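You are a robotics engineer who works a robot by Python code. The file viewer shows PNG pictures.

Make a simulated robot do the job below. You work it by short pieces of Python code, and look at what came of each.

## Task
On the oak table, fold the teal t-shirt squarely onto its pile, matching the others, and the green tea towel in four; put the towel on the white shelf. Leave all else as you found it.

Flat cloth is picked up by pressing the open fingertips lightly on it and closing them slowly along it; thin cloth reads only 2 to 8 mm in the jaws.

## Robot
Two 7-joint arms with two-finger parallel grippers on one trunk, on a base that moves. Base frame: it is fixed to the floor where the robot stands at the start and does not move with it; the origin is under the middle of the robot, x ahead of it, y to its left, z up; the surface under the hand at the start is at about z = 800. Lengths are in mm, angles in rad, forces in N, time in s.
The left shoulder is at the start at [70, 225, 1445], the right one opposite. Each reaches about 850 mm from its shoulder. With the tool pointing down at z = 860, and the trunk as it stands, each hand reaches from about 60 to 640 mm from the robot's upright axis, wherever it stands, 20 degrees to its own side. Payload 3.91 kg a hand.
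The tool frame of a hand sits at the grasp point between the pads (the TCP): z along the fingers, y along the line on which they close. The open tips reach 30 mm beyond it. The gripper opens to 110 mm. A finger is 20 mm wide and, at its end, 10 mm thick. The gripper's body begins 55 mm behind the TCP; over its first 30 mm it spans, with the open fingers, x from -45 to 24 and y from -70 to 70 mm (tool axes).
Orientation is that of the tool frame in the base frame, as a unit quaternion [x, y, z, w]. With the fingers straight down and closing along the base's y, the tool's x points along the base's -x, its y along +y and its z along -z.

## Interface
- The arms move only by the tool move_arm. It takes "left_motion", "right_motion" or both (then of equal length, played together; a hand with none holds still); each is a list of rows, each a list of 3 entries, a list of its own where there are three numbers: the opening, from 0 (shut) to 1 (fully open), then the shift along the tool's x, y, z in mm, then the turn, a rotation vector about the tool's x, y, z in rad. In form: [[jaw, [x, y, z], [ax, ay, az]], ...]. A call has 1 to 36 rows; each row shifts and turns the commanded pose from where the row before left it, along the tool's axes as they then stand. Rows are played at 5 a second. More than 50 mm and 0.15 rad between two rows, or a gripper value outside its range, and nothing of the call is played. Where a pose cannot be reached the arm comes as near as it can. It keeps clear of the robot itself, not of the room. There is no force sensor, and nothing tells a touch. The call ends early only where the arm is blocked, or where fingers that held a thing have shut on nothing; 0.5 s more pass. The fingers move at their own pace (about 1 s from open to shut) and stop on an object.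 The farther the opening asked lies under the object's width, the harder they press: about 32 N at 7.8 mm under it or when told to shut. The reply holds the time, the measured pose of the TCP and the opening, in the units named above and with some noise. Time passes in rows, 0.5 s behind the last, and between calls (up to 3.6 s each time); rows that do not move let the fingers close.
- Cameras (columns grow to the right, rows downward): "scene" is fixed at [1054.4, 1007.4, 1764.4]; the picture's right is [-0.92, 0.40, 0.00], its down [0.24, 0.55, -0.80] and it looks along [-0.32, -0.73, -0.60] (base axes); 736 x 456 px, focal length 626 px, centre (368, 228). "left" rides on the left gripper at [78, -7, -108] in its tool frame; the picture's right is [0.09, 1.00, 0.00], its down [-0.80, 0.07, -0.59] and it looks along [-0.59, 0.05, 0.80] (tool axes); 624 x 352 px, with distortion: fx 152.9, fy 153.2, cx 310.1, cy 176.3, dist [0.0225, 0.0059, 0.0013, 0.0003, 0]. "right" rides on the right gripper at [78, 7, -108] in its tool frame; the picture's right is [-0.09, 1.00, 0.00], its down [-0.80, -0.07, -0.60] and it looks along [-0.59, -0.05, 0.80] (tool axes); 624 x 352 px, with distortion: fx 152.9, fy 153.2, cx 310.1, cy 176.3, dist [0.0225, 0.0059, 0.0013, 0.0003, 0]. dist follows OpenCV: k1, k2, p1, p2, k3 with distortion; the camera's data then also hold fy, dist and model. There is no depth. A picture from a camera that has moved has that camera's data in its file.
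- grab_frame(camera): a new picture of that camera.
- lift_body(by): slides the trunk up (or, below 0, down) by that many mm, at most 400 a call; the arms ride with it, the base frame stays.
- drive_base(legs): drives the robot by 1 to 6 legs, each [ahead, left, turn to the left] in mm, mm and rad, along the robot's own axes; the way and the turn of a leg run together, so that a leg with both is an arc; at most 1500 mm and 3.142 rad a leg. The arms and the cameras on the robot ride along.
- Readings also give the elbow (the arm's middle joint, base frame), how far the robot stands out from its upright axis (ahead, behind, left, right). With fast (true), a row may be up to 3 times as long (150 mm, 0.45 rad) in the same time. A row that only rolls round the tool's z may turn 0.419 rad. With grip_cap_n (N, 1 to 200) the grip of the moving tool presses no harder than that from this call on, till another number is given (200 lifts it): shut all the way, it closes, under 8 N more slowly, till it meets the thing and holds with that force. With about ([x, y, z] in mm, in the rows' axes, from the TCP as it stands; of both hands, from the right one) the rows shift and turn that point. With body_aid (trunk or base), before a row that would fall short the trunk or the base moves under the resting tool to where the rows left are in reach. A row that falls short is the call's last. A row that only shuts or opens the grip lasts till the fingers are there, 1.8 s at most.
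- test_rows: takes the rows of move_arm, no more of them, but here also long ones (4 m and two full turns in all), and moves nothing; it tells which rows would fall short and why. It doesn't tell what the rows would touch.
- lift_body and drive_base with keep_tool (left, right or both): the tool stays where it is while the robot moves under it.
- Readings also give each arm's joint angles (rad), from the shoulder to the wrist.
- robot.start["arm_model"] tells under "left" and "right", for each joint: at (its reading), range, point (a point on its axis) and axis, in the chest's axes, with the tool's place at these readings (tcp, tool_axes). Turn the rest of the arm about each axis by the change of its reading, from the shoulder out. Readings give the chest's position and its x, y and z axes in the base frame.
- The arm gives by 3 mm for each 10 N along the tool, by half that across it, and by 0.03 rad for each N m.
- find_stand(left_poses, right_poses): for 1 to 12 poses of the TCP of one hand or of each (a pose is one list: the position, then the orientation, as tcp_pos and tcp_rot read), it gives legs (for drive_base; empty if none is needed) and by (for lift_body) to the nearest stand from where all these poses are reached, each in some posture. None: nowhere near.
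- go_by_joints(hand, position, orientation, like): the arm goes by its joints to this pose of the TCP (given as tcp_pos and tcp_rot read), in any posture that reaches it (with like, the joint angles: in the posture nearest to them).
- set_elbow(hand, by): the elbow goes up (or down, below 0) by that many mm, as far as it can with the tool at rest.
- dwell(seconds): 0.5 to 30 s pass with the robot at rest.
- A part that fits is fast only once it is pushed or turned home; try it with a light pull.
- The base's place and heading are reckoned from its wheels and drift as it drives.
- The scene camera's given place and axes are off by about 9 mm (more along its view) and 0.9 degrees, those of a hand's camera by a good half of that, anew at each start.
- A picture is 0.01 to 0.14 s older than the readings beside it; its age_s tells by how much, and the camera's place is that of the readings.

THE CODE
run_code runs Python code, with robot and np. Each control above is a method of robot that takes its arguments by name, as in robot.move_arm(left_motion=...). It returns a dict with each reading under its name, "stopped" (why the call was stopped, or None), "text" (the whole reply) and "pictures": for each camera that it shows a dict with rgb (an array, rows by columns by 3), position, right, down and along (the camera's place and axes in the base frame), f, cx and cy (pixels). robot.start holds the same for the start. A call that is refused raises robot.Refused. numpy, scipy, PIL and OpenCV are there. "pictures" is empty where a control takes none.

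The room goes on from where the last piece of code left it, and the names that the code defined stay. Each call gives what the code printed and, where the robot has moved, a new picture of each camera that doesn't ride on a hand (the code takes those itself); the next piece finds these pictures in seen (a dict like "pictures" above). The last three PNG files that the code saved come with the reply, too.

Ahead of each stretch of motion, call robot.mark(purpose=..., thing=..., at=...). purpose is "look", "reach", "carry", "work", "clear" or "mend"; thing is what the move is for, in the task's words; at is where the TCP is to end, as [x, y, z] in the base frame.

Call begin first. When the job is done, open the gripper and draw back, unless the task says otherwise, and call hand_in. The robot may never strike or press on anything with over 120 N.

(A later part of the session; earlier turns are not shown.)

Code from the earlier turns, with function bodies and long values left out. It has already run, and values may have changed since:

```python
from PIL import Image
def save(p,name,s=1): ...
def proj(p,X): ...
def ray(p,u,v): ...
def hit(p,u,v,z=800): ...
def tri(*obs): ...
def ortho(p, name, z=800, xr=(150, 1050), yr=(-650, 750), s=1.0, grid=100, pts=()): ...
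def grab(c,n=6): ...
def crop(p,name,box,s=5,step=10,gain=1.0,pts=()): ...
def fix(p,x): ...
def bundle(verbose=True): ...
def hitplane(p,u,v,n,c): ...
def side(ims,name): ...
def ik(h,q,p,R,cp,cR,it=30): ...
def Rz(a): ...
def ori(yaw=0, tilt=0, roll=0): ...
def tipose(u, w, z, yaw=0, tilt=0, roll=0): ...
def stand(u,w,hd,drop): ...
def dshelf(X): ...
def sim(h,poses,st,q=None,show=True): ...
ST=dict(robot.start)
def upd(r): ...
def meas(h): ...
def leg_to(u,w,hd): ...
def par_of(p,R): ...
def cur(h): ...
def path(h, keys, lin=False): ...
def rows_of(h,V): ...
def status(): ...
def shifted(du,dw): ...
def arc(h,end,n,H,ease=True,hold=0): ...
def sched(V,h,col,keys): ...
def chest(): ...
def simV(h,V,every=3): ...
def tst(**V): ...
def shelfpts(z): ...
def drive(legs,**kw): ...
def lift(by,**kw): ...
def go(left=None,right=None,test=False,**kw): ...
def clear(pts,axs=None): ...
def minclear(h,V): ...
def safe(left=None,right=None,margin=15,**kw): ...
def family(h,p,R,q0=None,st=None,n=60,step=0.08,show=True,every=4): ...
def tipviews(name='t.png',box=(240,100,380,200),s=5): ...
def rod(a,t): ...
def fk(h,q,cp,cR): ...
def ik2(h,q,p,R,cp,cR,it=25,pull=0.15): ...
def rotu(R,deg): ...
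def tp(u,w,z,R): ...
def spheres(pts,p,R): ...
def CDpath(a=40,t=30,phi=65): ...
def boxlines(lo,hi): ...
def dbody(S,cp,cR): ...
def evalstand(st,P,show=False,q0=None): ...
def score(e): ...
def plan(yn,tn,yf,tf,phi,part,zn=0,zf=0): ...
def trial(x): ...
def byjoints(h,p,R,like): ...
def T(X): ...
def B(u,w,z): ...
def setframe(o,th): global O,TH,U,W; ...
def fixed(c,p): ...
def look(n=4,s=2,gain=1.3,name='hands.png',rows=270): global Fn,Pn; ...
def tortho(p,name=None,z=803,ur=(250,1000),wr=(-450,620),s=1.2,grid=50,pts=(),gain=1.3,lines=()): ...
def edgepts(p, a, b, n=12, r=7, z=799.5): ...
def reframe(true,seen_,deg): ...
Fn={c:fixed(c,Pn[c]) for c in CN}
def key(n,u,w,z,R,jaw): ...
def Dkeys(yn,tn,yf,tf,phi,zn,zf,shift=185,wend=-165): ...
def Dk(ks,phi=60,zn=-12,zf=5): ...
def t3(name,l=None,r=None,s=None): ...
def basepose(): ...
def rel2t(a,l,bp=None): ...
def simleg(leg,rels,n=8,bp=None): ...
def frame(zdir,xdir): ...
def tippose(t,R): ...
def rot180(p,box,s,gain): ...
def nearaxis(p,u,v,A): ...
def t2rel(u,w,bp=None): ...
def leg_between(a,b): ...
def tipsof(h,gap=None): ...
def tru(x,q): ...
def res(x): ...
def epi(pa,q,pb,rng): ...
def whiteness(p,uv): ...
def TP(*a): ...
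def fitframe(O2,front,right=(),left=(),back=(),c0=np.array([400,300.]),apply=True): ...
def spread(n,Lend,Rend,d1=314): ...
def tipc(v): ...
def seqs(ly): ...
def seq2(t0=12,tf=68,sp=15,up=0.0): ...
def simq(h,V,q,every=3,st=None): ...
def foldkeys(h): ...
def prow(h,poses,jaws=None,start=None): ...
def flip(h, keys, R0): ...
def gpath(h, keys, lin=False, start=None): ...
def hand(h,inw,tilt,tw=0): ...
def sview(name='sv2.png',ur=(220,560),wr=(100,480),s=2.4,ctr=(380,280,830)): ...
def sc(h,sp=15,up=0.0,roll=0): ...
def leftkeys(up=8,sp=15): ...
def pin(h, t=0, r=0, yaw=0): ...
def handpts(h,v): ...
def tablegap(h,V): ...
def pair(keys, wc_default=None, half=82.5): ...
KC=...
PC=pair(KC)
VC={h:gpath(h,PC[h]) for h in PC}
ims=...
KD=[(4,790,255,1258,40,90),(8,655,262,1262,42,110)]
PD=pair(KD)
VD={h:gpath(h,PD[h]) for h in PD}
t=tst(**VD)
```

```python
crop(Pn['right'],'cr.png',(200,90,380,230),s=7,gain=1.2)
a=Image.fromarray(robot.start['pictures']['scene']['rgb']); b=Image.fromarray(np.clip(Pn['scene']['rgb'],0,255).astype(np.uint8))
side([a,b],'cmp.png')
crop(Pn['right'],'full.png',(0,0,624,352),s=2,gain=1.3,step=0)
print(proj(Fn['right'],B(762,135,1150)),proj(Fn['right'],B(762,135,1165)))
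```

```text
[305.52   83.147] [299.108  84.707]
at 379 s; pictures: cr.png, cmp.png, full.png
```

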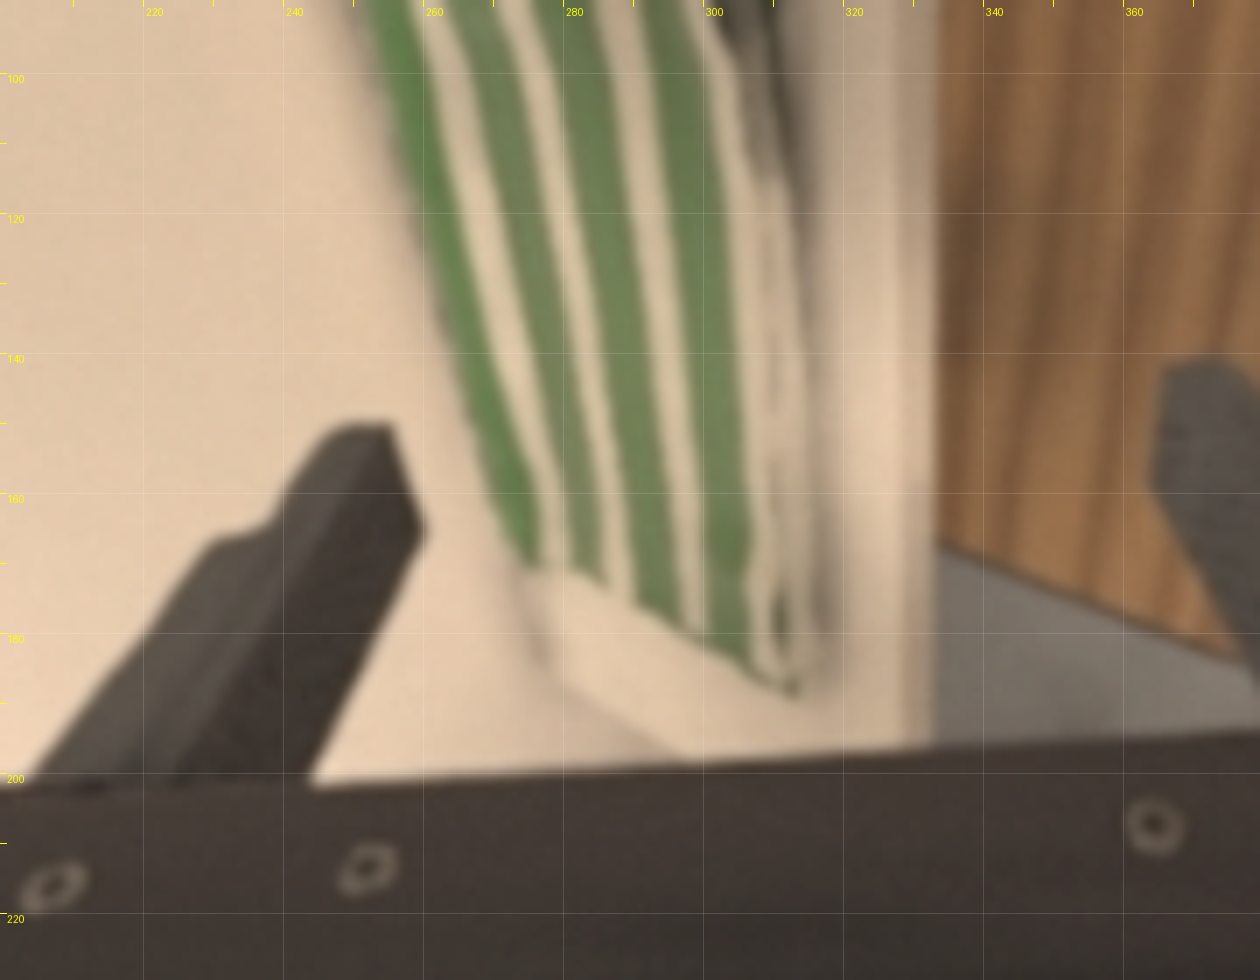

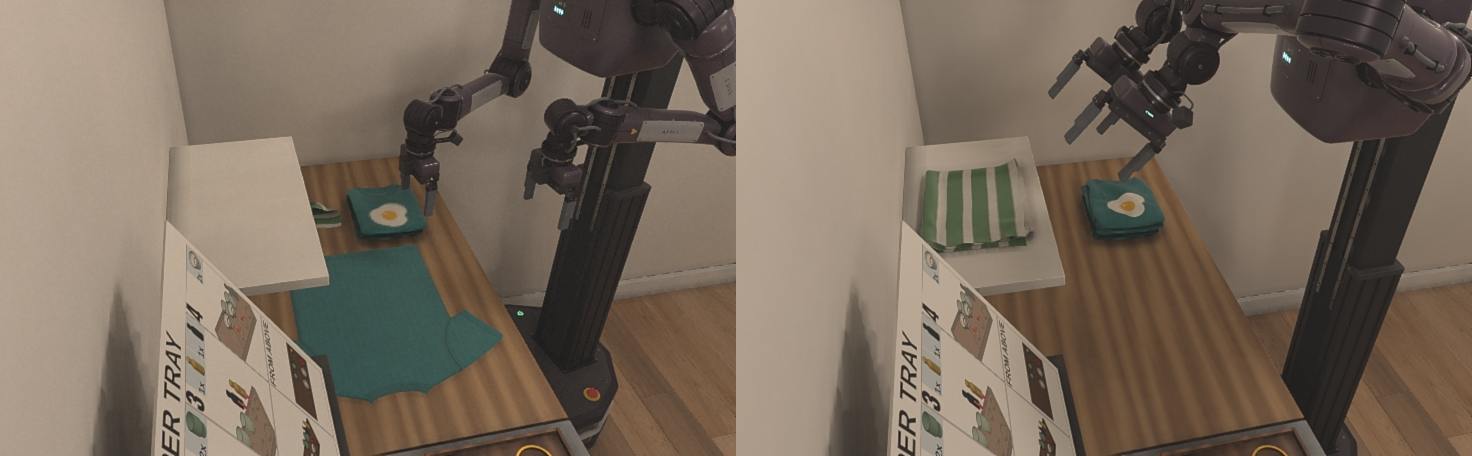

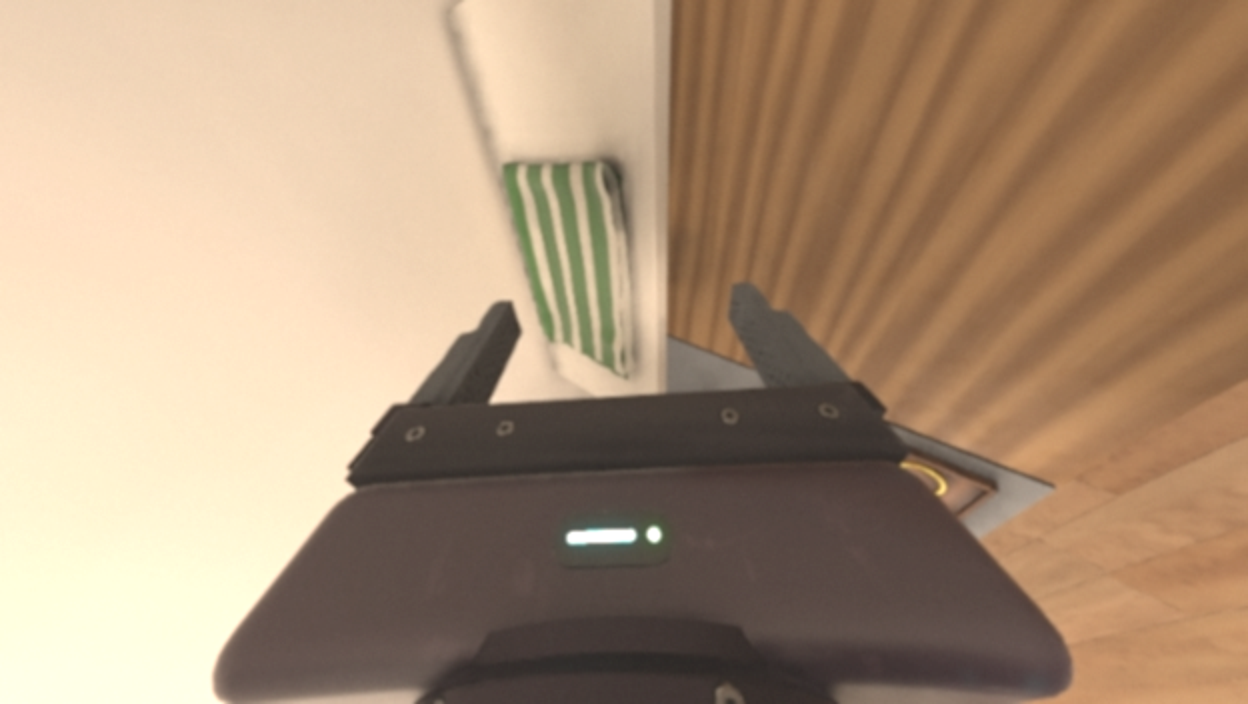

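```python
Rp=pin('right',14,0,0)
K=[(4,(745,152,1225),pin('right',24,0,0),20),(7,(773,143,1180),Rp,6),(10,(774,143,1146),Rp,6),(11,(774,143,1146),Rp,6)]
R_=gpath('right',K); simq('right',R_,ST['right_joint angles'],every=4)
print('low',min(handpts('right',v)[:,2].min() for v in R_))
t=tst(right=R_); print(t); assert t.startswith('every')
robot.mark(purpose='work',thing='green tea towel',at=[float(x) for x in B(767,143,1175)])
r=go(None,R_)
robot.mark(purpose='clear',thing='green tea towel',at=[float(x) for x in B(640,165,1275)])
R_=gpath('right',[(3,(772,143,1190),Rp,6),(6,(735,150,1240),pin('right',24,0,0),50),(10,(655,165,1255),pin('right',38,1,0),110)])
r=go(None,R_)
look(6,name=None)
crop(Pn['scene'],'a.png',(160,125,340,295),s=5,gain=1.15,step=0)
crop(Pn['right'],'cr.png',(220,70,350,210),s=6,gain=1.2)
print([proj(Fn['right'],B(764,138,z)).round(1) for z in (1140,1150,1160,1170)])
```

```text
4 q [ 2.02  0.47 -2.03  1.63 -1.13  0.    1.16] err 0 m 0.33 elb [ 465.  -77. 1556.] j5 [ 625.  152. 1494.] [173. 290.]
8 q [ 1.89  0.33 -2.11  1.29 -1.1   0.2   1.  ] err 0 m 0.37 elb [ 491.  -38. 1525.] j5 [ 690.  151. 1447.] [119. 329.]
11 q [ 1.86  0.33 -2.12  1.28 -1.07  0.18  1.01] err 0 m 0.40 elb [ 494.  -37. 1515.] j5 [ 692.  150. 1428.] [ 99. 330.]
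low 1142.8550153572044
every row is in reach
right 11 rows, max step 32.0 mm 0.079 rad
left cmd [ 655.   344.5 1261.9  -90.7    0.7  -42.   110. ] meas [ 651.7  345.8 1263.5  -90.7    0.8  -42. ] open 108.5 q [ 2.11  0.5  -1.92  2.17 -1.26 -0.39  1.62] elb [ 438.  622. 1579.]
right cmd [ 774.  143. 1146.   90.   -0.   14.    6.] meas [ 772.5  143.8 1146.8   90.2    0.3   14.2] open 5.8 q [ 1.83  0.36 -2.05  1.31 -1.11  0.12  0.98] elb [ 490.  -46. 1509.]
right 10 rows, max step 25.2 mm 0.061 rad
left cmd [ 655.   344.5 1261.9  -90.7    0.7  -42.   110. ] meas [ 651.5  345.8 1263.7  -90.8    0.9  -42.1] open 108.5 q [ 2.11  0.51 -1.92  2.17 -1.26 -0.39  1.62] elb [ 438.  622. 1578.]
right cmd [ 655.   165.  1254.9   90.6    0.8   38.   110. ] meas [ 653.3  165.6 1256.    90.5    0.8   38. ] open 109.6 q [ 2.12  0.6  -1.95  2.17 -1.24 -0.32  1.54] elb [ 434. -112. 1573.]
[array([300.7,  95.2]), array([296.9,  96.5]), array([292.9,  97.8]), array([288.7,  99.1])]
at 385 s; pictures: scene, a.png, cr.png
```

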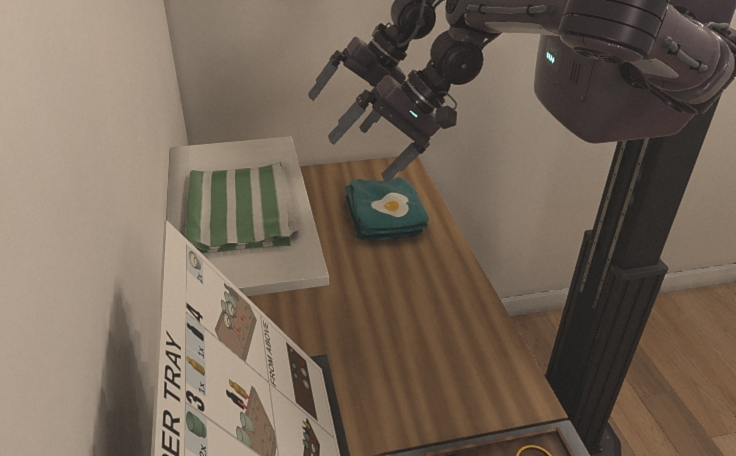

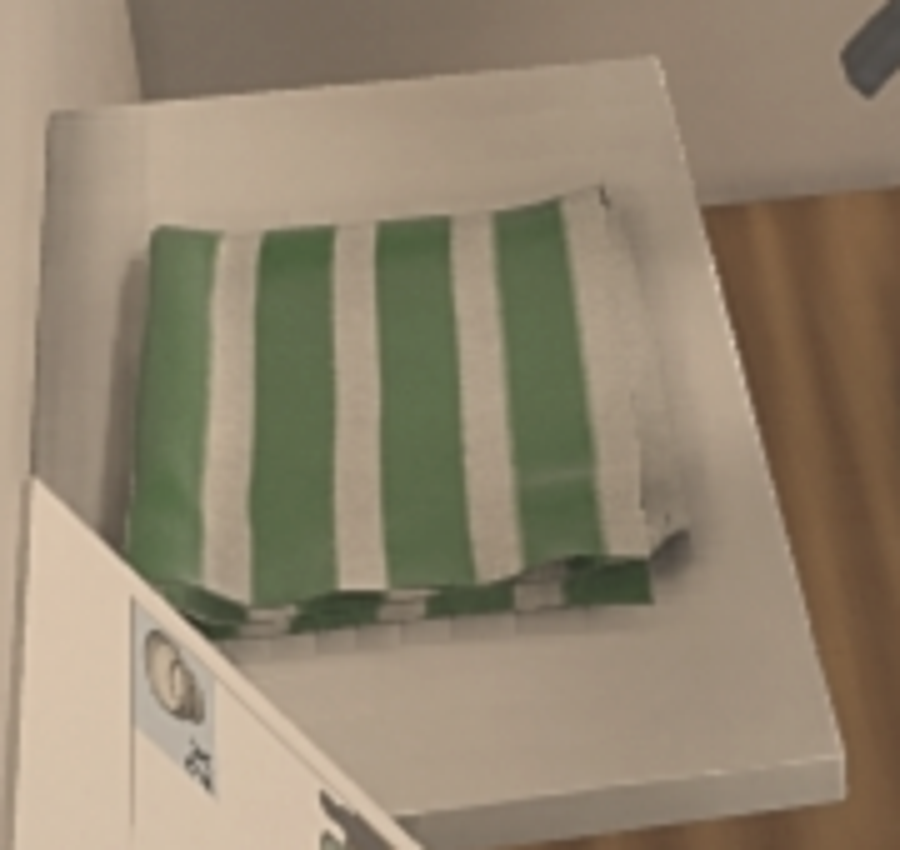

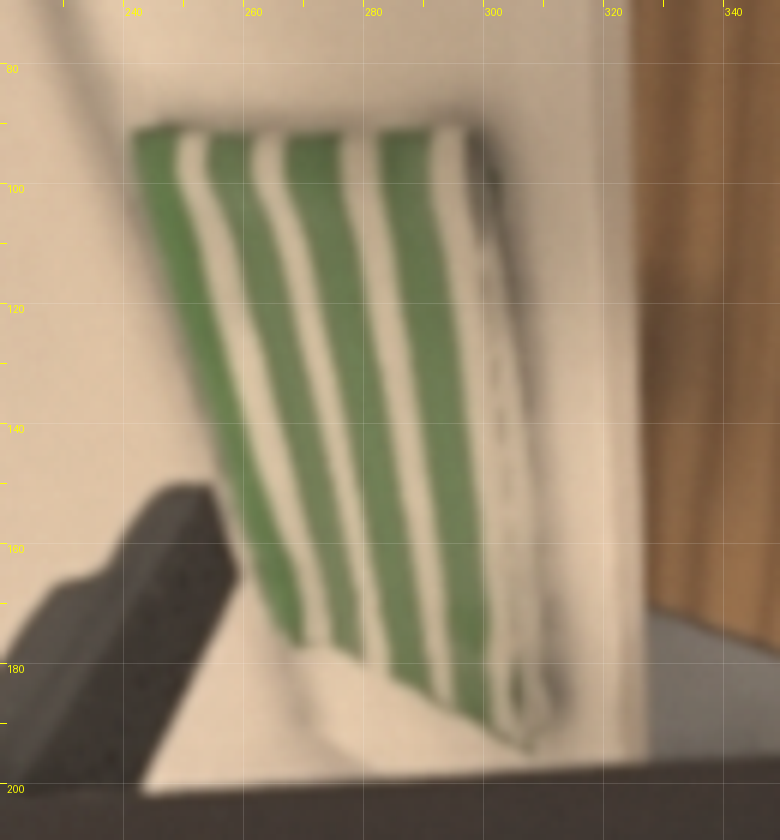

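Request:
hand_in()

```text
Handed in.
```

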